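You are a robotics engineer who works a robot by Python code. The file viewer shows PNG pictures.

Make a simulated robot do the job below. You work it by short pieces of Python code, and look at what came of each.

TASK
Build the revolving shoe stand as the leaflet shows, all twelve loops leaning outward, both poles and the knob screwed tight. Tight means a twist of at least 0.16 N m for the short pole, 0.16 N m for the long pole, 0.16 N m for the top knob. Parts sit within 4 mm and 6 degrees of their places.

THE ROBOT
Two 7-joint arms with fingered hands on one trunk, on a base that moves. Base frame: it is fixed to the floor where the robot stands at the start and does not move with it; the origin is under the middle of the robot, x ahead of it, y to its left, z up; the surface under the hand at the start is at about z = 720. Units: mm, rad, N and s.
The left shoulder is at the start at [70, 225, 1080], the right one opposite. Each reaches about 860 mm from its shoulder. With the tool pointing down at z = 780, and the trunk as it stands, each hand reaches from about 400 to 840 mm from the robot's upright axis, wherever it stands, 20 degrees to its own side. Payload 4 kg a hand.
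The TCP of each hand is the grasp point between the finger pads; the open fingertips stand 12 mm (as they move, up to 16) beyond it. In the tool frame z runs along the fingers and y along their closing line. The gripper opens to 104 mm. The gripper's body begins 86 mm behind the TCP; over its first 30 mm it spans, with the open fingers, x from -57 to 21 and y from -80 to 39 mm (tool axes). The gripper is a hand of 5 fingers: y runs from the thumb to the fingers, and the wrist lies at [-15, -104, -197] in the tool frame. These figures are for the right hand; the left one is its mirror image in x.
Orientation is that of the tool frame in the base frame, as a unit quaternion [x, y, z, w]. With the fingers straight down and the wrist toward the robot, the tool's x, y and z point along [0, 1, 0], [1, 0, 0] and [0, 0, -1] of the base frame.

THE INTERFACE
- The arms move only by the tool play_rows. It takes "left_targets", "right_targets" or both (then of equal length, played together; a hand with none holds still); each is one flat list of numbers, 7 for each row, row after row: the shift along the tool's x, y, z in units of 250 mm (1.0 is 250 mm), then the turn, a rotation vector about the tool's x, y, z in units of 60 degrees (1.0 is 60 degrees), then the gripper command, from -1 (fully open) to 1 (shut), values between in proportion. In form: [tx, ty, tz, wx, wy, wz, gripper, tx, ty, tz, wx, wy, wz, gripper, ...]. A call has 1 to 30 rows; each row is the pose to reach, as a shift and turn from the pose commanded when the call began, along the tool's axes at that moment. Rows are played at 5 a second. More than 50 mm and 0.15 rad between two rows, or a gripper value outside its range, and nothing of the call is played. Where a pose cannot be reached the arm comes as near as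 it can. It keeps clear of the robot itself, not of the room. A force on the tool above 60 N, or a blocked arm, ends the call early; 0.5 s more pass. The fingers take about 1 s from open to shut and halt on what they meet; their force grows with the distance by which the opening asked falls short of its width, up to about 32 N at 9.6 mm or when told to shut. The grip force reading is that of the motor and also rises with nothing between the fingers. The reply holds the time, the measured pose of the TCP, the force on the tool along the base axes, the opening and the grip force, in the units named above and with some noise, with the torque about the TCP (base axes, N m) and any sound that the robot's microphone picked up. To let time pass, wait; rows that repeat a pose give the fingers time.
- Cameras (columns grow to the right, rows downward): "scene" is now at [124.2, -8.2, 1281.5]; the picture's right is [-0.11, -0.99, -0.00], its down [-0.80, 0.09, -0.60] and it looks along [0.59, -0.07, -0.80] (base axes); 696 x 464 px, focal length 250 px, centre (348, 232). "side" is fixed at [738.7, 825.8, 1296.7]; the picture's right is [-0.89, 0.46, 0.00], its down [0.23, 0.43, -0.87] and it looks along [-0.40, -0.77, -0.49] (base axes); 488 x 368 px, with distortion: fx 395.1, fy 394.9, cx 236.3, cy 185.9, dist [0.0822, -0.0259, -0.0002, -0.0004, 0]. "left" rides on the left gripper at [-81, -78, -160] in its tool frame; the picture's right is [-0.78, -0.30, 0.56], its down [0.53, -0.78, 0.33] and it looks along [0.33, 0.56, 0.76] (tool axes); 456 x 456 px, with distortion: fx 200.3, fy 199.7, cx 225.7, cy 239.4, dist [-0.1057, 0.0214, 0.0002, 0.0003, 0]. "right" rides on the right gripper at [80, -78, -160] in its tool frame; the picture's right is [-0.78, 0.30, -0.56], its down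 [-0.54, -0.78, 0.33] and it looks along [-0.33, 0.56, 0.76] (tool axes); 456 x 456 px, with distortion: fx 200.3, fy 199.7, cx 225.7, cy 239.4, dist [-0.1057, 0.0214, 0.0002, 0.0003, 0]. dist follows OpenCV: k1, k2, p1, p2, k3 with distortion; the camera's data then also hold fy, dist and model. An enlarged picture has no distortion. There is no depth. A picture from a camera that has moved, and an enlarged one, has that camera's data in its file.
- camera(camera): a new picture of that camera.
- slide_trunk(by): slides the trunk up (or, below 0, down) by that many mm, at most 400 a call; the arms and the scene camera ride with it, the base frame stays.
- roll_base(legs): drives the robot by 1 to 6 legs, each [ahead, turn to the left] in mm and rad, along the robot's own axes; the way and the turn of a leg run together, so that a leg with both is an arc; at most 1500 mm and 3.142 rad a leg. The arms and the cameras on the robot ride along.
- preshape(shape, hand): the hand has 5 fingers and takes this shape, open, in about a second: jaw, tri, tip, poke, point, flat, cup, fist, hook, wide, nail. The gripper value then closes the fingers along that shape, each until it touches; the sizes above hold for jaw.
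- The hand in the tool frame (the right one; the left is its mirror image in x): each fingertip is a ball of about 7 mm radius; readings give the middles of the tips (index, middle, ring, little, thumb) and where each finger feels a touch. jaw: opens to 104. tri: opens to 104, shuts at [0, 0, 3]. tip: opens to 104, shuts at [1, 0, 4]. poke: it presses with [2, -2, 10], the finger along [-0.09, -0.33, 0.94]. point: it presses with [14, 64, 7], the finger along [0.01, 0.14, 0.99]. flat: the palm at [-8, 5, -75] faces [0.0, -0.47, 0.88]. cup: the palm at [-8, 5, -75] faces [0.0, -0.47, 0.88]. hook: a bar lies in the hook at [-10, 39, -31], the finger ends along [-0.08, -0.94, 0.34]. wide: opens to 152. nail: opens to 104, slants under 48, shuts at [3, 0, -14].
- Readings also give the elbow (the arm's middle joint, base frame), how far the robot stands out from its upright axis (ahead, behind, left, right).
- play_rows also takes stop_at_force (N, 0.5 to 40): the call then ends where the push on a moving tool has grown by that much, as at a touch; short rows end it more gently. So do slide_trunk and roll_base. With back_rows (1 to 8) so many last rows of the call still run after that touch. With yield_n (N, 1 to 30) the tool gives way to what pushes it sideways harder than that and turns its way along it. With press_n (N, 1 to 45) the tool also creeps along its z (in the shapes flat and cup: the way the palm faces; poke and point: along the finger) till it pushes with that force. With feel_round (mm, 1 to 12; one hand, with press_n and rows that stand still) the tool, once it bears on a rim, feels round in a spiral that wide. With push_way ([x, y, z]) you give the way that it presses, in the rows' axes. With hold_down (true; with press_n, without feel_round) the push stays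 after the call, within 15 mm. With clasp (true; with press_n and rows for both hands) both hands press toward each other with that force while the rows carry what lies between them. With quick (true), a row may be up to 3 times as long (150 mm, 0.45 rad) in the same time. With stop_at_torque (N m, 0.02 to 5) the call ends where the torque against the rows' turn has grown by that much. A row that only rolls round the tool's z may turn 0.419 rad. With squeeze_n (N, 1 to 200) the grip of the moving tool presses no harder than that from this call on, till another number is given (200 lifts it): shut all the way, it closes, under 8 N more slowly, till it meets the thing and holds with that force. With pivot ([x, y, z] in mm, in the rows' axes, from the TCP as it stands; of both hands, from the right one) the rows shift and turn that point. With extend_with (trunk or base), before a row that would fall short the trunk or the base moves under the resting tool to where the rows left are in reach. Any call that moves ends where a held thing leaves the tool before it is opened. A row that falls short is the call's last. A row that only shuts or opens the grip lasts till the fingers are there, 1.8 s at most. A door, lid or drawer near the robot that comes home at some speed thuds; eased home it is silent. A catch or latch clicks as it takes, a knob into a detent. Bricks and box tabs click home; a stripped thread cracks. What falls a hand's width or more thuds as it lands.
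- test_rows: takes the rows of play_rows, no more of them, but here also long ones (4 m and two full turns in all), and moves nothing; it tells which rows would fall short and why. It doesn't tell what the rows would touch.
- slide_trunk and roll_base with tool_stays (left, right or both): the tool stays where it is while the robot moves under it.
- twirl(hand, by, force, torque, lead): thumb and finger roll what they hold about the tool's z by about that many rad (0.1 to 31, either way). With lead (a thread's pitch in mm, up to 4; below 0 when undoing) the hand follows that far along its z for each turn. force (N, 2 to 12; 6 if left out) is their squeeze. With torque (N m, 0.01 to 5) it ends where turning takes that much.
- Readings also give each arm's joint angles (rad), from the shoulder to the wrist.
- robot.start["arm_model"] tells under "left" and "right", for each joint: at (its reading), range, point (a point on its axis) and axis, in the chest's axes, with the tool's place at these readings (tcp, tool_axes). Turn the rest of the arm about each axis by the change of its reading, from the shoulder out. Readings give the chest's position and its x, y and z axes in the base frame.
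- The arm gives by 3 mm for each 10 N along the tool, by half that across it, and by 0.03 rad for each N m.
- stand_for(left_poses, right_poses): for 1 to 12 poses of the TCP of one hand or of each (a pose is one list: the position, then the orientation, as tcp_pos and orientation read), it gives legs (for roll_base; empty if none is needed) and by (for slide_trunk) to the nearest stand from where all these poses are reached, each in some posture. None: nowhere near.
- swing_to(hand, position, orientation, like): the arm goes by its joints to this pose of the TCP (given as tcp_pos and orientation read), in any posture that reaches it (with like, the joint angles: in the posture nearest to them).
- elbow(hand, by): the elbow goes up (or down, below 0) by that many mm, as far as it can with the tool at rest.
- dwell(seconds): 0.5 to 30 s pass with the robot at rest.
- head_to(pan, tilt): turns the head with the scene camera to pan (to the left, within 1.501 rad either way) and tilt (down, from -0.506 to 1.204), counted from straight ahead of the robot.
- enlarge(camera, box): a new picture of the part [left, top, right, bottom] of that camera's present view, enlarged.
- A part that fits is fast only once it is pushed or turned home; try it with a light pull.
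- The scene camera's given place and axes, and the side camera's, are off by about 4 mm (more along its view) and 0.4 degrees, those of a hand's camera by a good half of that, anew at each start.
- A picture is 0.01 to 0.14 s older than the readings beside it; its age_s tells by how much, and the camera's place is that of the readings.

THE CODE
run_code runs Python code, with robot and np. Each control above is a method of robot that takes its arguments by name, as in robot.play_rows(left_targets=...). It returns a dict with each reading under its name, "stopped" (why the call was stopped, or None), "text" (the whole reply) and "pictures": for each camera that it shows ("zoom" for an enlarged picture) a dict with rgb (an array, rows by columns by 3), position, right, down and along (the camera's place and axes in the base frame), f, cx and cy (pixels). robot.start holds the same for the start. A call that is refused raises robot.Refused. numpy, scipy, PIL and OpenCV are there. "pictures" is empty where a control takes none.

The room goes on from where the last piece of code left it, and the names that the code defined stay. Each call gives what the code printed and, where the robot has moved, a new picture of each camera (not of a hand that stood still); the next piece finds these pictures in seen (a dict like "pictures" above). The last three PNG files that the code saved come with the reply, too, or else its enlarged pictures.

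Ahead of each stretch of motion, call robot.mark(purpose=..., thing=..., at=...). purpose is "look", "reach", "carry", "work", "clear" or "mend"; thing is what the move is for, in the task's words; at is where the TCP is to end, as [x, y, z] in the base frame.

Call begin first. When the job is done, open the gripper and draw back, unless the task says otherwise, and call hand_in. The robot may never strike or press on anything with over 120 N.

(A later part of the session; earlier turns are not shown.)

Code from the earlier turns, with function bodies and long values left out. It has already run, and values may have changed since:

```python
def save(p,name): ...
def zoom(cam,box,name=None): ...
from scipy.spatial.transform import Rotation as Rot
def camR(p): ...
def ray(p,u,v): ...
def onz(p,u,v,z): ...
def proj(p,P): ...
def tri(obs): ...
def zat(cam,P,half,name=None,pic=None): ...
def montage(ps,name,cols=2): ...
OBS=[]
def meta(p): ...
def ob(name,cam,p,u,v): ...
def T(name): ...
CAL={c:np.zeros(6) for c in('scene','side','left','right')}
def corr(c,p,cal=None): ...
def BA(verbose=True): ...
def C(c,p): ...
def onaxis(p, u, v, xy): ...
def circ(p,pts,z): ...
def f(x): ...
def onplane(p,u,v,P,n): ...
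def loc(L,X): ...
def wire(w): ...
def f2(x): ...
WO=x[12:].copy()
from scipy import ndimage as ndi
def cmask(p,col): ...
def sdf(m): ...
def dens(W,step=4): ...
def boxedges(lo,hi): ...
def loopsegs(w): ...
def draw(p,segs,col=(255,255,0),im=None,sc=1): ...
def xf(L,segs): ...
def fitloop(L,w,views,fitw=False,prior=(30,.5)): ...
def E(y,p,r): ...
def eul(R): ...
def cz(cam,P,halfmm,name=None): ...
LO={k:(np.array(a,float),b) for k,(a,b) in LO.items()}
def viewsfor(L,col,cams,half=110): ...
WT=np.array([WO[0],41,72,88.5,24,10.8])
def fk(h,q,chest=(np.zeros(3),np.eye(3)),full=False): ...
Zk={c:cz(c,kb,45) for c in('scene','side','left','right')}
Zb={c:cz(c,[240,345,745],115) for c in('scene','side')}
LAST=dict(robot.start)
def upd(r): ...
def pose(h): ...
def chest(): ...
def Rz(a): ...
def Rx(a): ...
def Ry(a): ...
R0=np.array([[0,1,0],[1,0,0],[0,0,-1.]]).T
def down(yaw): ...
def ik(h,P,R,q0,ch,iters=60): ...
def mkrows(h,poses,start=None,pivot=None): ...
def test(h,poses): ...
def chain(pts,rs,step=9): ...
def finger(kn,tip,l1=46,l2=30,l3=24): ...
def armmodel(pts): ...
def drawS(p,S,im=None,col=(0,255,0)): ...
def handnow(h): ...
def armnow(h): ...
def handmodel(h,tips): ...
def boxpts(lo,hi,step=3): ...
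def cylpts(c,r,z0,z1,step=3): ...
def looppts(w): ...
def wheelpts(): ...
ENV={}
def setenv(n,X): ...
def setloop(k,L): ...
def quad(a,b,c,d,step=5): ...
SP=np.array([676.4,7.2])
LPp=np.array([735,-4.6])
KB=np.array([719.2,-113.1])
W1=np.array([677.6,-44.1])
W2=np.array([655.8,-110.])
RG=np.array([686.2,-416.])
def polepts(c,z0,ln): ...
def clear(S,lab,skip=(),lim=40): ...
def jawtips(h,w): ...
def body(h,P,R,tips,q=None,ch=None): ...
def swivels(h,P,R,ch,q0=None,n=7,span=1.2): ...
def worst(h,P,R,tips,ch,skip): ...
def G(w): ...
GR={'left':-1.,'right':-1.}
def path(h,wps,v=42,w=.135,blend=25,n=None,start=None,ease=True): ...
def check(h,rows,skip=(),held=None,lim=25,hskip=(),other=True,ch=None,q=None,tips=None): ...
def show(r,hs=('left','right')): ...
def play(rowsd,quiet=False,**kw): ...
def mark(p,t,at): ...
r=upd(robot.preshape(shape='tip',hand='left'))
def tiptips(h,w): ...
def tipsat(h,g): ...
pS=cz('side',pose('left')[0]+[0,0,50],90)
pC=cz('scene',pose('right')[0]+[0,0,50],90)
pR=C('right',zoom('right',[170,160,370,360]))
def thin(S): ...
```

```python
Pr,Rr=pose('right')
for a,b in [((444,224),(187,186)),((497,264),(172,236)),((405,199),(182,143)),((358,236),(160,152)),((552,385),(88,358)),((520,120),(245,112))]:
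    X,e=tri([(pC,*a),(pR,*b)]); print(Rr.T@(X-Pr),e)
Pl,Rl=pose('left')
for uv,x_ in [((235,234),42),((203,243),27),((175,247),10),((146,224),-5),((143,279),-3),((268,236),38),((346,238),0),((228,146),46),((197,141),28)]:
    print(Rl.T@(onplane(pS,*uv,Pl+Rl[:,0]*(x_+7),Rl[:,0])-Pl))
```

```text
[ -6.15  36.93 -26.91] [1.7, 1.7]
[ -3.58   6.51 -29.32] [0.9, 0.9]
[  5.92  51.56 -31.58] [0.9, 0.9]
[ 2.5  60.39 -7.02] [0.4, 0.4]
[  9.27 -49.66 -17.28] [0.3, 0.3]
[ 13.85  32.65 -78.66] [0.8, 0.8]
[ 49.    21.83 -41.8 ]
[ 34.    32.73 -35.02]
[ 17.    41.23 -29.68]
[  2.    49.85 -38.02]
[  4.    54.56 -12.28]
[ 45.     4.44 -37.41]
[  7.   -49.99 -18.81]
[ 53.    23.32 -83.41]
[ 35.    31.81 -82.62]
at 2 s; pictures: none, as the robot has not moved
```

```python
KN=[(11,28,-80),(-9,28,-80),(-28,26,-82),(-46,20,-85)]
CURL=[None,[(-9,38,-30),(-8,9,-28)],[(-27,32,-35),(-26,4,-34)],[(-43,22,-42),(-40,3,-38)]]
_HM={}
def handmodel(h,tips):
    tips=np.array(tips,float).copy(); key=(h,np.round(tips).tobytes())
    if key in _HM: return _HM[key]
    if h=='left': tips[:,0]*=-1
    S=[];lab=[]
    def add(s,l): S.extend(s); lab.extend([l]*len(s))
    for i in range(4):
        if i>0 and tips[i][2]<-35: J=[KN[i]]+CURL[i]+[tips[i]]
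        else: J=finger(KN[i],tips[i],*((49,29,15) if i<3 else (42,25,14)))
        add(chain(J,[11,10,9,7.8],5),'f%d'%i)
    t=tips[4]; b=np.array([5,-22,-90.]); m=b+(t-b)*.40; m2=b+(t-b)*.76+[0,-1,0]
    add(chain([b,m,m2,t],[20,13.5,10,8.3],5),'th')
    for x in(5,-15,-38): add(chain([(x,20,-88),(x*.8-3,-35,-122)],[15,21]),'palm')
    add(chain([(-15,-64,-143),(-15,-85,-172),(-15,-104,-197)],[39,42,47]),'wrist')
    add(chain([(85,-86,-171),(85,-86,-171.1)],[25,25])+chain([(20,-85,-170),(75,-92,-185)],[12,12]),'cam')
    S=np.array(S)
    if h=='left': S[:,0]*=-1
    _HM[key]=(S,np.array(lab)); return _HM[key]
PAD={'right':np.array([0.7,0,3.]),'left':np.array([-0.8,0,2.7])}
def tcpfor(h,X,R): return np.array(X,float)-R@PAD[h]
Rring=down(-37)@Ry(-36); Pring=tcpfor('right',np.r_[RG,730.5],Rring)
for yaw in (35,45,55,65):
    print(yaw,clear(*body('left',np.r_[SP,834],down(yaw),tiptips('left',36)),skip=('sp',)),np.linalg.norm(np.r_[SP,834]+down(yaw)@[15,-104,-197]-[71,225,1080]))
rowsR=path('right',[([520,-320,1030],down(-15)@Ry(-15),G(82)),([660,-345,900],down(-32)@Ry(-30)),(Pring+[0,8,45],Rring)],blend=50)
rowsL=path('left',[([590,-5,1010],down(35),G(40)),([640,5,950],down(50))],n=len(rowsR),blend=40)
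check('right',rowsR,other=False); check('left',rowsL,other=False)
for P,R,g in [rowsR[len(rowsR)//2],rowsR[-1]]: print(P)
print(robot.test_rows(left_targets=mkrows('left',rowsL),right_targets=mkrows('right',rowsR))['text'])
for a,b in zip(rowsL,rowsR):
    A,_=body('left',a[0],a[1],tiptips('left',60)); B_,_=body('right',b[0],b[1],tiptips('right',90))
    print(round((np.linalg.norm(A[:,None,:3]-B_[None,:,:3],axis=2)-A[:,None,3]-B_[None,:,3]).min()),end=' ')
```

```text
35 {'lp': (11.8, 'f0')} 578.3186904746776
45 {'lp': (16.1, 'f0')} 594.0688314893592
55 {'lp': (21.0, 'f0')} 611.2657240495195
65 {'lp': (25.9, 'palm')} 629.2906516421878
right 14 rows; ik err 0.2 q [ 1.28  0.42 -1.37  0.75  0.46 -1.53  0.84] elbow [ 369.24 -340.9   994.67] 
   {'O1': (24.4, 'arm', 13.0)}
left 14 rows; ik err 0.2 q [ 1.68 -0.02 -1.53  1.05  1.03 -1.87  1.83] elbow [ 398.59  197.64 1117.8 ] 
   {}
[ 604.7  -335.13  951.35]
[ 686.92 -407.04  778.34]
every row is in reach
left fingertips at the last pose, as now bent (base frame): [[679.0, 47.0, 946.0], [632.0, 7.0, 992.0], [617.0, 14.0, 1001.0], [607.0, 21.0, 1004.0], [602.0, -41.0, 947.0]]
right fingertips at the last pose, as now bent (base frame): [[734.0, -442.0, 776.0], [697.0, -389.0, 822.0], [689.0, -393.0, 838.0], [685.0, -397.0, 851.0], [639.0, -372.0, 777.0]]
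119 87 52 20 -6 2 34 37 51 72 98 124 145 156
at 2 s; pictures: scene, side
```

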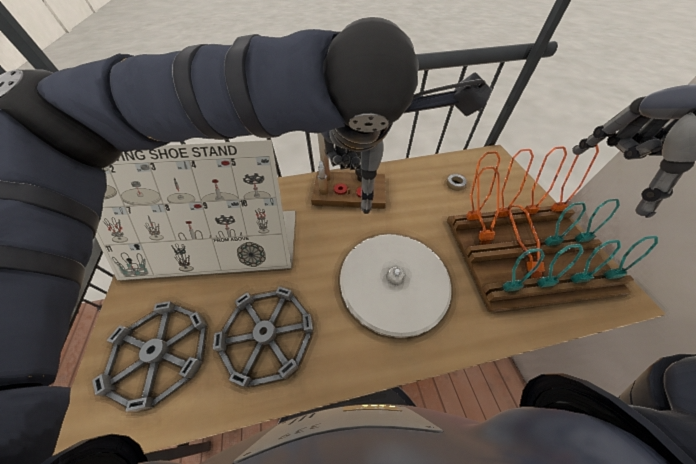

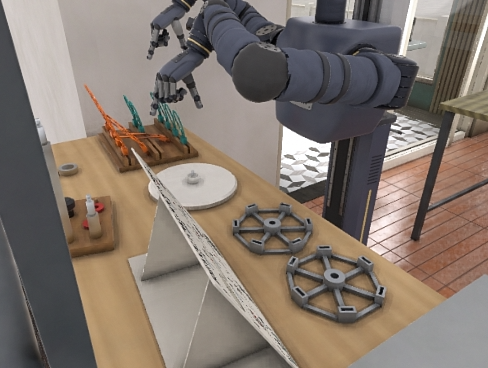

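```python
def pad(rows,n,front=0,h=None):
    pre=[(pose(h)[0],pose(h)[1],GR[h])]*front if front else []
    rows=pre+list(rows); return rows+[rows[-1]]*(n-len(rows))
def check2(rl,rr,ch=None):
    ql=np.array(LAST['left_joint angles']);qr=np.array(LAST['right_joint angles']);ch=ch or chest(); o=[]
    for a,b in zip(rl,rr):
        ql=ik('left',a[0],a[1],ql,ch)[0]; qr=ik('right',b[0],b[1],qr,ch)[0]
        A,_=body('left',a[0],a[1],tipsat('left',a[2]),ql,ch); B_,_=body('right',b[0],b[1],tipsat('right',b[2]),qr,ch)
        o.append(round((np.linalg.norm(A[:,None,:3]-B_[None,:,:3],axis=2)-A[:,None,3]-B_[None,:,3]).min()))
    print('arm-arm',o); return min(o)
rowsR=path('right',[([540,-400,1045],down(-8)@Ry(-8),G(82)),([665,-365,915],down(-30)@Ry(-28)),(Pring+[0,8,45],Rring)],blend=50)
rowsL=pad(path('left',[([580,5,1010],down(25),G(40)),([640,5,950],down(48))],blend=40),len(rowsR))
check('right',rowsR,other=False); check('left',rowsL,other=False); m=check2(rowsL,rowsR)
if m>30:
    mark('reach','grey ring',Pring)
    r=play({'left':rowsL,'right':rowsR}); print(LAST['right_joint angles'],LAST['left_joint angles'],LAST['right_fingertips'],LAST['left_fingertips'])
    print(pose('right')[0]-rowsR[-1][0],pose('left')[0]-rowsL[-1][0])
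```

```text
right 15 rows; ik err 0.2 q [ 1.21  0.39 -1.15  0.75  0.28 -1.56  0.77] elbow [ 365.38 -335.27  975.85] 
   {'O1': (21.0, 'arm', 14.0)}
left 15 rows; ik err 0.1 q [ 1.68 -0.01 -1.52  1.08  1.01 -1.86  1.81] elbow [ 399.08  202.1  1116.47] 
   {}
arm-arm [136, 139, 143, 150, 154, 139, 114, 86, 61, 61, 68, 86, 114, 139, 153]
left [640.9   4.6 950.3] R [47.91 -0.15 -0.07] w 38.8 ff 0.0 F [0.7, -0.2, -0.6] T [0.02, -0.02, 0.03] el [397.6, 201.0, 1138.7]
right [ 687.4 -406.6  778.4] R [-36.95   0.08 -36.14] w 79.3 ff 0.0 F [-0.2, 0.1, -0.1] T [0.03, 0.01, 0.0] el [366.9, -333.8, 976.9]
t 5.3 stopped: None ["left joints allow a turn about the tool's z of: [2.793, -0.524]", "right joints allow a turn about the tool's z of: [0.349, -1.222]"] chest z 1079.8
[1.21, 0.384, -1.147, 0.73, 0.274, -1.548, 0.757] [1.758, -0.016, -1.658, 1.066, 1.155, -1.782, 1.84] [[0.0, 48.2, 4.2], [-8.7, -4.4, -46.5], [-24.8, -7.2, -55.1], [-35.3, -7.4, -61.8], [0.7, -48.6, 3.1]] [[0.4, 27.3, 3.8], [8.7, -4.4, -47.9], [24.4, -7.2, -54.6], [35.0, -8.3, -61.9], [-0.9, -28.1, 2.6]]
[0.48 0.44 0.06] [ 0.9 -0.4  0.3]
at 5 s; pictures: scene, right, left, side
```

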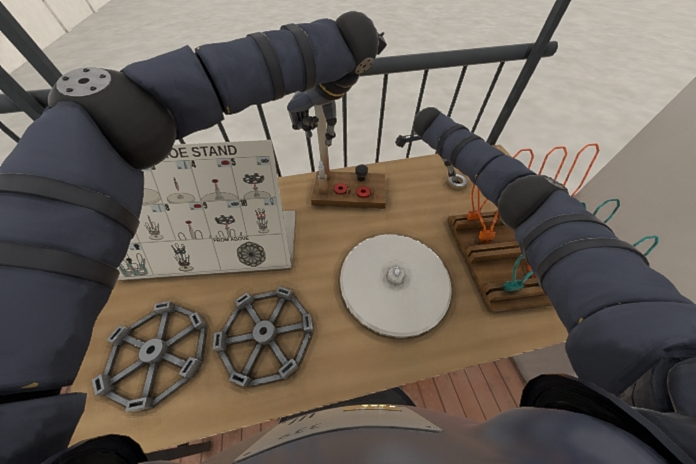

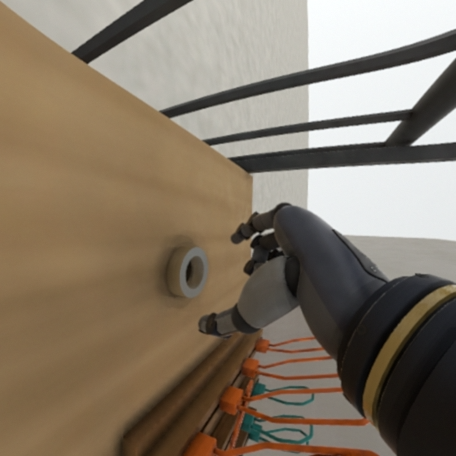

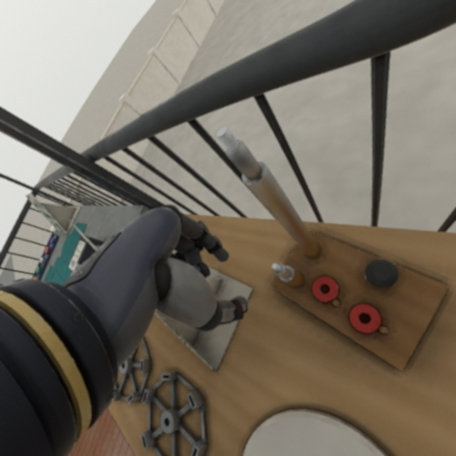

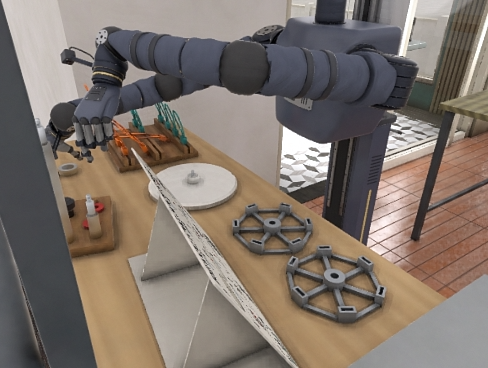

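```python
def circsegs(c,r,n=48,R=np.eye(3)):
    a=np.linspace(0,2*np.pi,n+1); X=np.array(c,float)+np.c_[r*np.cos(a),r*np.sin(a),0*a]@R.T; return list(zip(X[:-1],X[1:]))
def rz_(cam,P,halfmm):
    pic=C(cam,robot.camera(camera=cam)['pictures'][cam]); P=np.array(P,float)
    dep=(P-pic['position'])@pic['along']; half=min(max(halfmm*pic['f']/dep,12),pic['rgb'].shape[0]/2-1)
    return zat(cam,P,half,None,pic)
a=rz_('right',np.r_[RG,732],45); b=rz_('left',np.r_[SP,830],40); c=rz_('left',[680,-80,755],80); d=rz_('left',np.r_[LPp,1005],35)
segs=circsegs(np.r_[RG,736],28)+circsegs(np.r_[RG,736],18.3)+circsegs(np.r_[RG,720],28)+circsegs(np.r_[SP,852.5],4.2)+circsegs(np.r_[SP,802.5],12)+circsegs(np.r_[SP,742.5],12)+circsegs(np.r_[W1,750.5],20)+circsegs(np.r_[W2,750.5],20)+circsegs(np.r_[KB,789.7],11)+circsegs(np.r_[LPp,1032.3],4.2)+circsegs(np.r_[LPp,982.5],12)
ZZ=dict(a=a,b=b,c=c,d=d)
montage([draw(C(cam,p),segs) for cam,p in(('right',a),('left',b),('left',c),('left',d))],'a.png')
montage([a,b,c,d],'b.png')
```

```text
at 5 s; pictures: a.png, b.png
```

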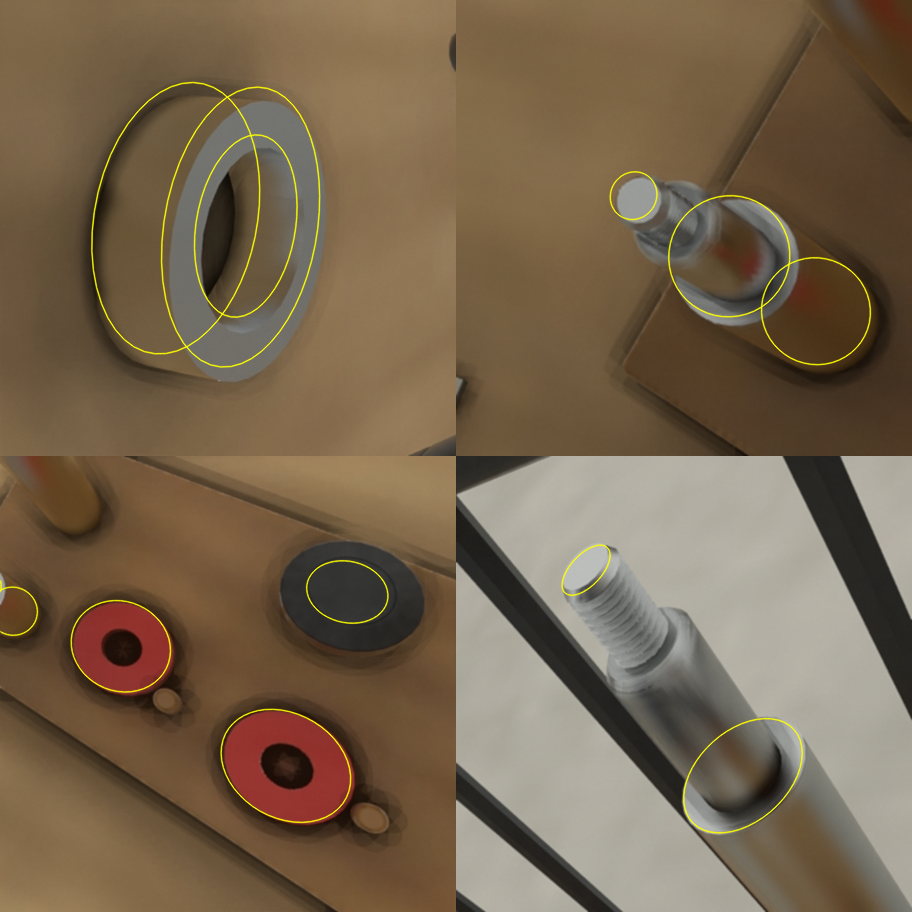

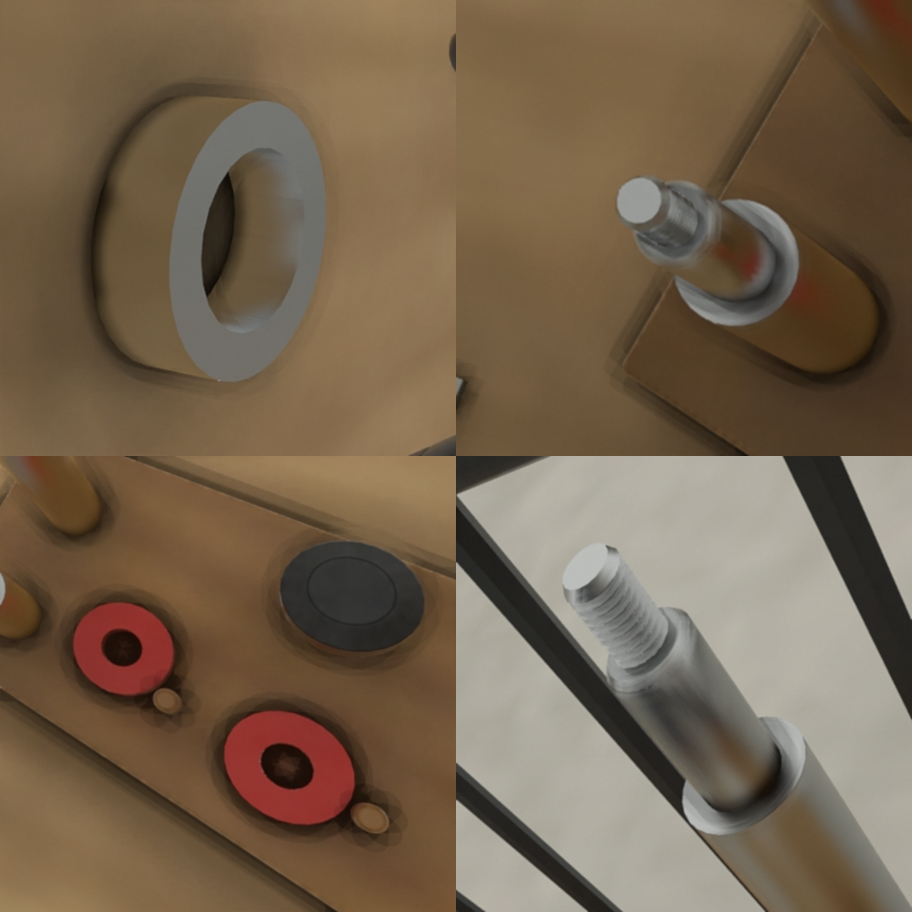

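```python
def oboff(n,cam,p,P,du,dv):
    uv=proj(C(cam,p),P)[0]; ob(n,cam,p,uv[0]+du,uv[1]+dv)
OBS[:]=[o for o in OBS if o[0]!='knob']
oboff('ring','right',ZZ['a'],np.r_[RG,736],7,14); ob('sp_top','left',ZZ['b'],182,200)
oboff('w1','left',ZZ['c'],np.r_[W1,750.5],2.5,2.5); oboff('w2','left',ZZ['c'],np.r_[W2,750.5],3.5,2)
ob('knob','left',ZZ['c'],352,590-456); ob('lp_top','left',ZZ['d'],130,568-456); oboff('lp_sh','left',ZZ['d'],np.r_[LPp,982.5],0,0)
def uncorr(c,q):
    k=CAL[c]; R=Rot.from_rotvec(k[3:]).as_matrix()@camR(q); p=meta(q); p['right'],p['down'],p['along']=R; p['position']=q['position']-R.T@k[:3]; return p
for c_,uv in(('left',(178,176)),('right',(251,166)),('side',(219,141))): ob('knob',c_,uncorr(c_,Zk[c_]),*uv)
ob('hubB','scene',uncorr('scene',Zb['scene']),318,164); ob('hubB','side',uncorr('side',Zb['side']),230,232)
PT=BA()
```

```text
scene [-1.58 -0.63  6.11] [-0.13 -0.2   0.19]
side [ 1.13 -2.32 -0.11] [ 0.1  -0.05  0.06]
left [ 1.23 -2.54 -0.24] [ 0.15 -0.06 -0.01]
right [-2.02 -2.06 -2.24] [-0.06  0.11  0.05]
hubA [287.91 153.08 745.29] [('sc', 0.4), ('si', 0.0), ('le', 0.3)]
hubB [276.74 370.82 744.8 ] [('sc', 0.1), ('si', 0.2)]
knob [ 719.74 -113.04  791.69] [('le', 0.4), ('le', 0.2), ('ri', 0.4), ('si', 1.7)]
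lp_sh [733.73  -5.28 984.28] [('si', 0.5), ('le', 1.0), ('ri', 0.4), ('le', 0.4)]
lp_top [ 734.81   -4.68 1033.35] [('si', 1.1), ('le', 0.5), ('le', 0.4)]
ring [ 685.72 -414.39  738.53] [('sc', 0.1), ('si', 0.6), ('le', 0.3), ('ri', 0.8), ('ri', 0.2)]
rkFL [ 546.54 -335.82  737.  ] [('sc', 0.2), ('si', 0.3), ('ri', 0.9), ('le', 0.5)]
rkNL [ 279.43 -337.78  736.4 ] [('si', 0.2), ('ri', 0.1)]
sA0 [369.41 114.56 745.96] [('sc', 0.5), ('si', 0.2), ('le', 0.3)]
sA1 [295.92  62.81 746.38] [('sc', 0.8), ('si', 0.1), ('le', 0.5)]
sA2 [213.17 100.68 745.14] [('sc', 0.4), ('si', 0.6)]
sA3 [206.7  191.04 746.43] [('sc', 0.2), ('si', 0.3)]
sA4 [279.37 242.75 746.69] [('sc', 0.9), ('si', 0.5), ('le', 0.5)]
sA5 [361.27 204.11 745.83] [('sc', 0.8), ('si', 0.0), ('le', 0.8)]
sp_top [676.39   6.93 854.39] [('sc', 0.2), ('si', 0.7), ('le', 0.9), ('ri', 0.6), ('le', 0.4)]
stud [ 376.61 -144.06  775.15] [('sc', 0.2), ('si', 0.3), ('le', 0.4), ('ri', 0.4)]
w1 [677.32 -44.3  753.21] [('sc', 0.4), ('le', 0.4), ('ri', 0.1), ('le', 0.1)]
w2 [ 655.83 -109.6   753.28] [('si', 0.6), ('le', 0.7), ('ri', 0.2), ('le', 0.2)]
at 5 s; pictures: none, as the robot has not moved
```

```python
RG=PT['ring'][:2]; AX=PT['stud'][:2]
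Pring=tcpfor('right',np.r_[RG,732.5],Rring)
rows=path('right',[(Pring,Rring,G(76))],v=18)
check('right',rows)
r=play({'right':rows})
def grip(h,g=1,sq=None,n=1,**kw):
    P,R=pose(h); a={} if sq is None else {'squeeze_n':sq}
    r=upd(robot.play_rows(**{h+'_targets':[0,0,0,0,0,0,float(g)]*n},**a,**kw)); GR[h]=g; show(r,[h]); print(LAST[h+'_fingertips'][0],LAST[h+'_fingertips'][4]); return r
print(pose('right')[0]-Pring)
a=cz('right',np.r_[RG,732],55); save(a,'a.png')
```

```text
right 5 rows; ik err 0.1 q [ 1.17  0.34 -1.16  0.6   0.26 -1.44  0.79] elbow [ 364.51 -317.53  962.67] 
   {'O1': (11.2, 'arm', 4.0), 'ring': (7.5, 'f0', 3.5), 'table': (4.4, 'f0', 4.0)}
right [ 687.  -413.7  735.2] R [-36.97   0.13 -36.  ] w 73.8 ff 0.1 F [0.8, -0.1, 0.6] T [-0.02, -0.02, -0.03] el [364.7, -316.8, 960.3]
t 6.7 stopped: None ["right joints allow a turn about the tool's z of: [0.175, -1.047]"] chest z 1079.8
[ 0.56 -0.27 -0.14]
at 7 s; pictures: scene, right, side, a.png
```

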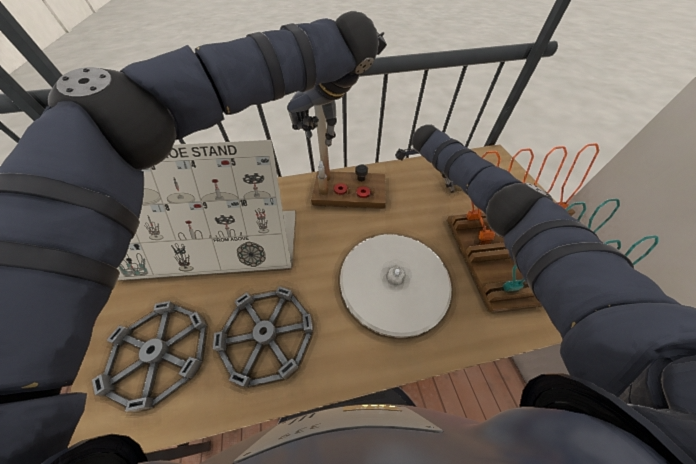

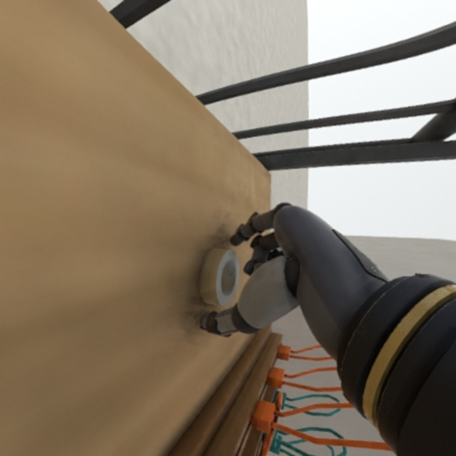

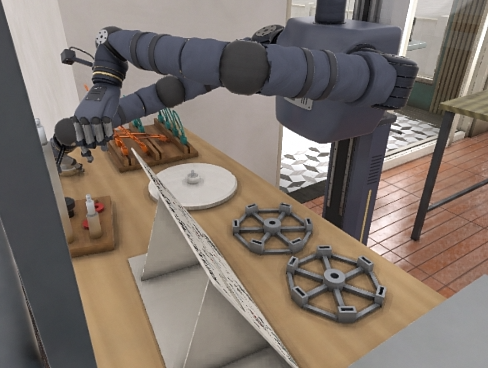

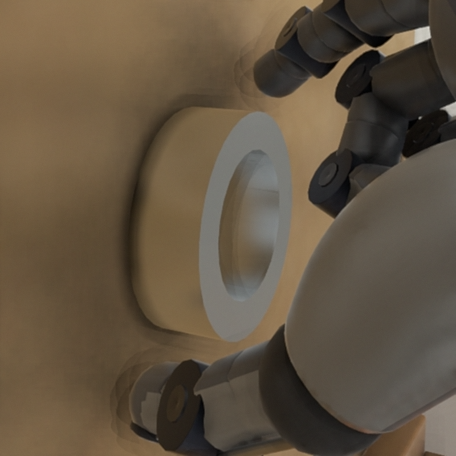

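```python
mark('reach','grey ring',Pring)
r=grip('right',1,15)
def tipS(h):
    P,R=pose(h); t=np.array(LAST[h+'_fingertips'])[[0,4]]; return np.c_[t@R.T+P,[7,7]]
a=cz('right',np.r_[RG,732],50); 
segs=circsegs(np.r_[RG,738.5],28)+circsegs(np.r_[RG,738.5],18.3)+circsegs(np.r_[RG,720.5],28)
montage([a,drawS(a,tipS('right'),draw(a,segs))],'a.png'); print(tipS('right'))
```

```text
right [ 686.9 -413.7  735.3] R [-36.97   0.13 -36.  ] w 48.5 ff 15.3 F [0.2, 0.4, -1.0] T [0.02, 0.02, 0.0] el [362.2, -318.8, 960.8]
t 8.4 stopped: None ["right joints allow a turn about the tool's z of: [0.175, -1.047]"] chest z 1079.8
[0.1, 31.0, 4.1] [0.0, -33.2, 3.1]
[[ 710.26 -434.2   731.85    7.  ]
 [ 659.27 -395.19  732.87    7.  ]]
at 8 s; pictures: scene, right, side, a.png
```

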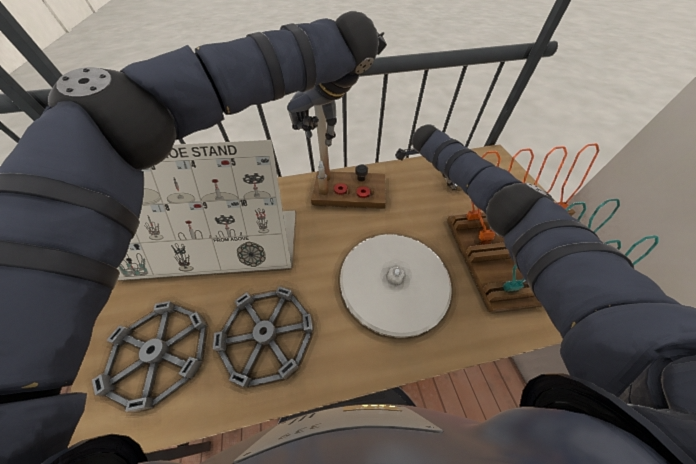

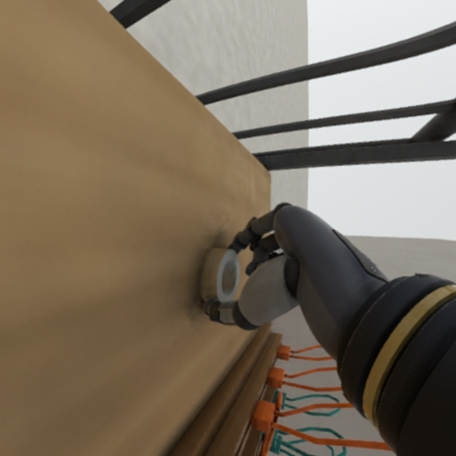

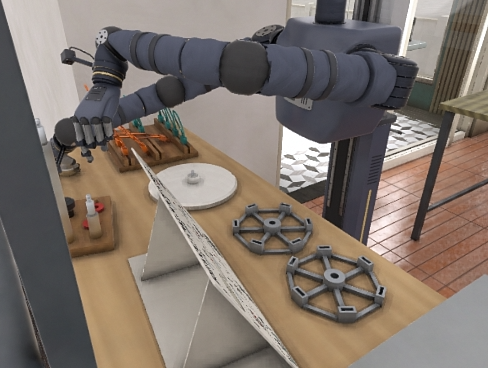

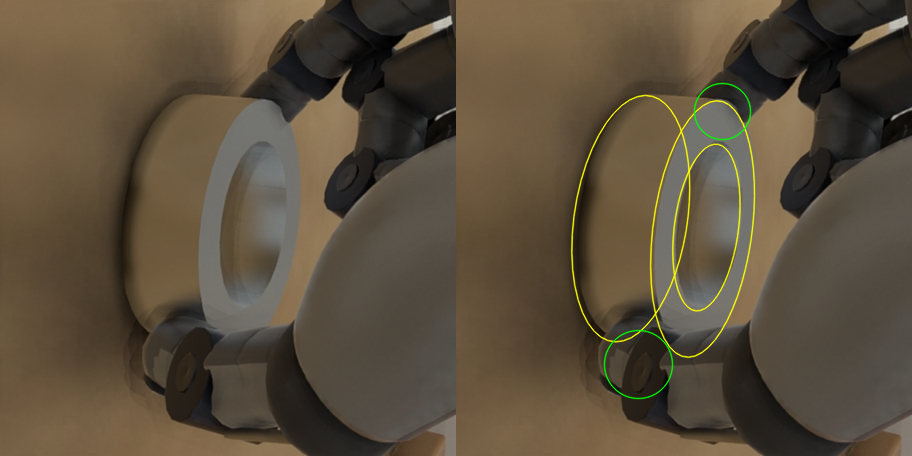

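```python
def intool(h,L): P,R=pose(h); return (R.T@(np.array(L[0],float)-P),R.T@L[1])
def toolfor(Lt,L): R=L[1]@Lt[1].T; return np.array(L[0],float)-R@Lt[0],R
def inworld(h,Lt): P,R=pose(h); return (P+R@Lt[0],R@Lt[1])
I3=np.eye(3)
Ht=intool('right',(np.r_[RG,738.5],I3)); ENV.pop('ring',None)
held=cylpts((0,0),28,-16,0,5)@Ht[1].T+Ht[0]
wp=[toolfor(Ht,([686,-410,775],I3)),toolfor(Ht,([640,-300,815],Rz(8))),toolfor(Ht,([500,-225,825],Rz(30))),toolfor(Ht,(np.r_[AX,825],Rz(55))),toolfor(Ht,(np.r_[AX,790],Rz(55)))]
rows=path('right',wp,blend=30)
check('right',rows,held=held,lim=30)
```

```text
right 14 rows; ik err 2.1 q [ 1.48  0.42 -2.04  2.43  0.55 -1.97  1.51] elbow [ 375.98 -344.1  1043.55] 
   {'O1': (13.4, 'arm', 0.0), 'table': (21.8, 'f0', 0.0), 'table*': (20.0, 'held', 0.0), 'T1': (5.9, 'arm', 5.5), 'base': (2.4, 'th', 13.0), 'base*': (16.0, 'held', 13.0)}
at 8 s; pictures: none, as the robot has not moved
```

```python
def loopgrip(th,ph=0,c=12,a=0):
    R=down(-90)@Ry(th)@Rx(ph); return np.array([a,0,c])-R@np.array([.2,-.8,3.6]),R
def ontool(L,g): return L[0]+L[1]@g[0],L[1]@g[1]
def selfclear(g,kind,w):
    S,lab=body('right',g[0],g[1],tiptips('right',w)); W=dens(wire(WO if kind=='O' else WT),2)
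    d=np.linalg.norm(S[:,None,:3]-W[None],axis=2).min(1)-S[:,3]-2.6; i=d.argmin(); return round(d[i],1),str(lab[i])
print(loopgrip(20,10)[1]@[-15,-104,-197],loopgrip(20,-10)[1]@[-15,-104,-197])
for th in(0,5,10,15,20,30,40): print(th,[selfclear(loopgrip(th,ph),'O',w) for ph in(0,10) for w in(27,48)])
gone=[]
for k,ths in[('O5',(15,25,35,45)),('O6',(25,35,45,55,65)),('O2',(10,20,30,40)),('O3',(5,10,15,20)),('O4',(5,10,15,20)),('O1',(20,30,40))]:
    for th in ths:
        P,R=ontool(LO[k],loopgrip(th)); print(k,th,clear(*body('right',P,R,tiptips('right',46)),skip=gone+[k],lim=25))
    gone.append(k)
```

```text
[-86.63  68.21 194.15] [-74.27 136.63 160.21]
0 [(np.float64(-9.3), 'th'), (np.float64(-8.4), 'th'), (np.float64(-10.1), 'th'), (np.float64(-8.9), 'th')]
5 [(np.float64(-5.7), 'th'), (np.float64(-3.7), 'th'), (np.float64(-7.5), 'th'), (np.float64(-5.2), 'th')]
10 [(np.float64(-2.8), 'th'), (np.float64(0.2), 'th'), (np.float64(-4.8), 'th'), (np.float64(-2.0), 'th')]
15 [(np.float64(-0.6), 'th'), (np.float64(3.4), 'th'), (np.float64(-2.8), 'th'), (np.float64(1.2), 'th')]
20 [(np.float64(1.3), 'th'), (np.float64(5.9), 'th'), (np.float64(-1.1), 'th'), (np.float64(3.6), 'th')]
30 [(np.float64(1.9), 'th'), (np.float64(9.8), 'th'), (np.float64(0.7), 'th'), (np.float64(7.7), 'th')]
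40 [(np.float64(2.3), 'th'), (np.float64(11.4), 'th'), (np.float64(1.4), 'th'), (np.float64(10.3), 'th')]
O5 15 {'O6': (19.8, 'f0'), 'rack': (19.3, 'th')}
O5 25 {'O6': (19.8, 'f0'), 'rack': (19.2, 'th')}
O5 35 {'O6': (19.8, 'f0'), 'rack': (19.0, 'th')}
O5 45 {'O6': (19.7, 'f0'), 'T1': (22.0, 'palm'), 'rack': (18.7, 'th')}
O6 25 {'O1': (-12.2, 'cam'), 'O2': (-1.9, 'cam'), 'T2': (22.6, 'f3'), 'T3': (24.7, 'f3'), 'T5': (-2.9, 'palm'), 'rack': (10.8, 'f0')}
O6 35 {'O1': (-8.9, 'cam'), 'O2': (0.7, 'cam'), 'T2': (13.5, 'f3'), 'T3': (17.5, 'f3'), 'T5': (2.9, 'f0'), 'rack': (10.9, 'f0')}
O6 45 {'O1': (17.8, 'cam'), 'O2': (23.8, 'cam'), 'T2': (5.8, 'f3'), 'T3': (8.2, 'f3'), 'T5': (14.8, 'f0'), 'rack': (11.1, 'f0')}
O6 55 {'T1': (20.2, 'wrist'), 'T2': (-12.4, 'palm'), 'T3': (1.1, 'palm'), 'rack': (11.2, 'f0')}
O6 65 {'T1': (5.6, 'wrist'), 'T2': (-12.7, 'palm'), 'T3': (0.2, 'f2'), 'rack': (11.4, 'f0')}
O2 10 {'O1': (7.4, 'cam'), 'O3': (3.9, 'f0'), 'rack': (4.4, 'f0')}
O2 20 {'O1': (11.7, 'cam'), 'O3': (8.0, 'f0'), 'T5': (24.4, 'palm'), 'rack': (4.5, 'f0')}
O2 30 {'O1': (24.9, 'th'), 'O3': (12.8, 'f0'), 'T5': (20.7, 'palm'), 'rack': (4.7, 'f0')}
O2 40 {'O1': (24.9, 'th'), 'O3': (12.5, 'f0'), 'T5': (19.6, 'palm'), 'rack': (4.8, 'f0')}
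O3 5 {'O4': (3.9, 'f0'), 'T5': (18.0, 'f3'), 'rack': (4.0, 'f0')}
O3 10 {'O4': (5.5, 'f0'), 'T5': (9.9, 'palm'), 'rack': (4.0, 'f0')}
O3 15 {'O4': (7.6, 'f0'), 'T5': (0.4, 'palm'), 'rack': (4.1, 'f0')}
O3 20 {'O4': (10.0, 'f0'), 'T5': (-8.7, 'palm'), 'T6': (23.2, 'palm'), 'rack': (4.1, 'f0')}
O4 5 {'T6': (18.9, 'f3'), 'rack': (4.8, 'f0')}
O4 10 {'T5': (24.9, 'wrist'), 'T6': (10.5, 'palm'), 'rack': (4.9, 'f0')}
O4 15 {'T5': (14.0, 'wrist'), 'T6': (0.8, 'palm'), 'rack': (5.0, 'f0')}
O4 20 {'T5': (3.4, 'wrist'), 'T6': (-7.9, 'palm'), 'rack': (5.0, 'f0')}
O1 20 {'rack': (5.2, 'th')}
O1 30 {'rack': (5.2, 'th')}
O1 40 {'rack': (5.1, 'th')}
at 8 s; pictures: none, as the robot has not moved
```

```python
mark('carry','grey ring',np.r_[AX,752])
r=upd(robot.slide_trunk(by=130)); show(r)
def curtips(h): return np.array(LAST[h+'_fingertips'])
wp=[toolfor(Ht,([635,-295,865],Rz(12))),toolfor(Ht,([490,-205,845],Rz(42))),toolfor(Ht,(np.r_[AX+[5,-2],830],Rz(70))),toolfor(Ht,(np.r_[AX,792],Rz(70)))]
rows=path('right',wp,blend=30)
check('right',rows,held=held,lim=30,tips=curtips('right'))
a=cz('right',inworld('right',Ht)[0],50); L=inworld('right',Ht)
def ringsegs(L): return xf(L,circsegs([0,0,0],27.8)+circsegs([0,0,0],18.3)+circsegs([0,0,-16],27.8))
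b=cz('side',L[0],50)
montage([draw(a,ringsegs(L)),draw(b,ringsegs(L))],'a.png')
```

```text
left [ 640.8    4.2 1079.2] R [47.91 -0.04 -0.11] w 38.8 ff 0.0 F [0.2, -0.4, 1.1] T [-0.04, 0.0, 0.01] el [395.2, 200.5, 1272.9]
right [ 686.8 -413.   865.4] R [-36.82   0.18 -36.01] w 48.0 ff 14.6 F [0.3, -0.3, -0.6] T [0.03, 0.0, 0.03] el [362.4, -318.5, 1093.7]
t 10.7 stopped: None [] chest z 1209.2
right 14 rows; ik err 0.1 q [ 0.71  0.69 -1.72  2.22 -0.24 -1.63  0.87] elbow [ 243.47 -419.31 1004.94] 
   {'base': (20.6, 'th', 13.0), 'base*': (18.0, 'held', 13.0)}
at 11 s; pictures: scene, right, left, side, a.png
```

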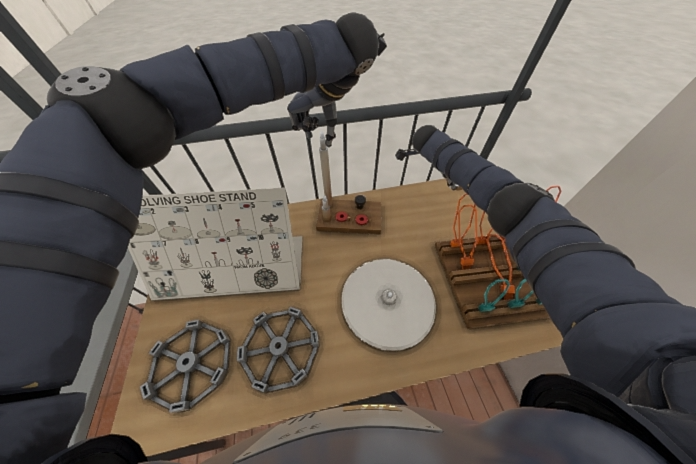

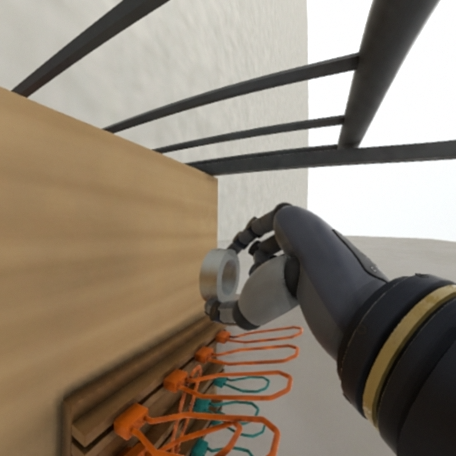

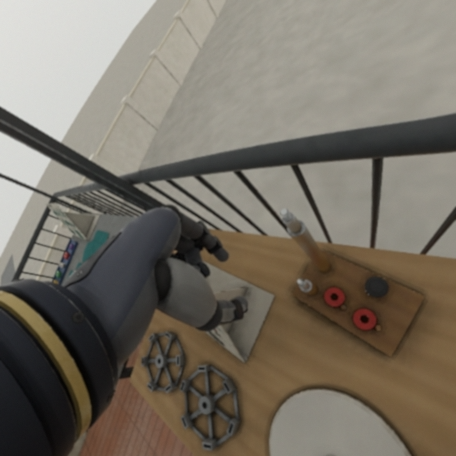

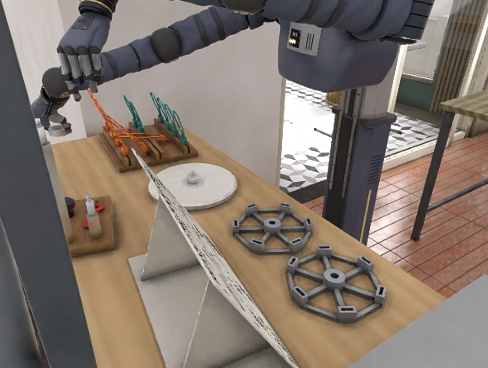

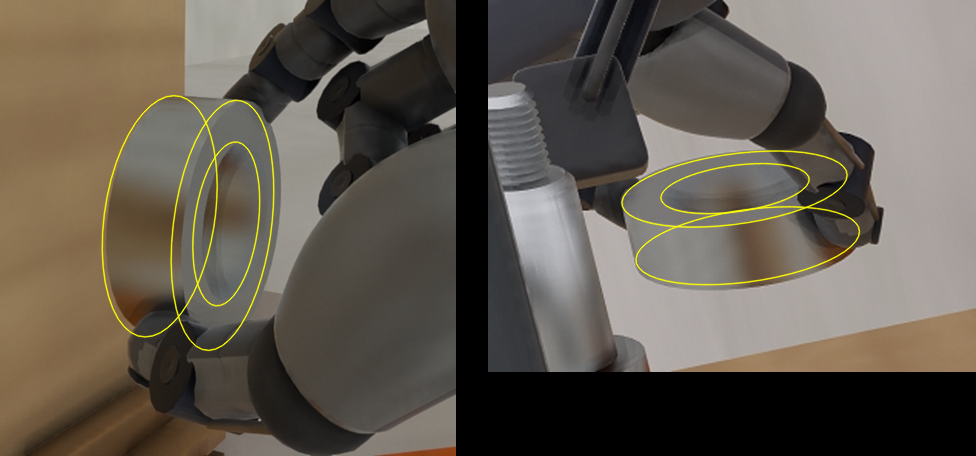

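```python
lf=zoom('scene',[128,185,215,245])
r=play({'right':rows}); L=inworld('right',Ht); print(L[0],eul(L[1]),LAST['right_joint angles'])
def basesegs(): return circsegs(np.r_[AX,759.3],18)+circsegs(np.r_[AX,740.3],18)+circsegs(np.r_[AX,775.2],4.2)
ZZ={c:rz_(c,np.r_[AX,770],48) for c in('scene','side','right','left')}
montage([draw(C(c,p),basesegs(),(0,255,0),draw(C(c,p),ringsegs(L))) for c,p in ZZ.items()],'a.png'); montage(list(ZZ.values()),'b.png'); save(lf,'c.png')
```

```text
right [ 377.5 -142.2  787.9] R [ 32.7    0.02 -36.68] w 47.9 ff 15.1 F [0.0, 0.2, 0.0] T [0.01, -0.02, 0.0] el [243.8, -416.0, 1006.1]
t 13.9 stopped: None ["right joints allow a turn about the tool's z of: [1.92, -4.712]"] chest z 1209.5
[ 377.71 -143.51  791.11] [69.67  0.32 -0.61] [0.716, 0.677, -1.735, 2.208, -0.248, -1.632, 0.881]
at 14 s; pictures: scene, right, side, a.png, b.png, c.png
```

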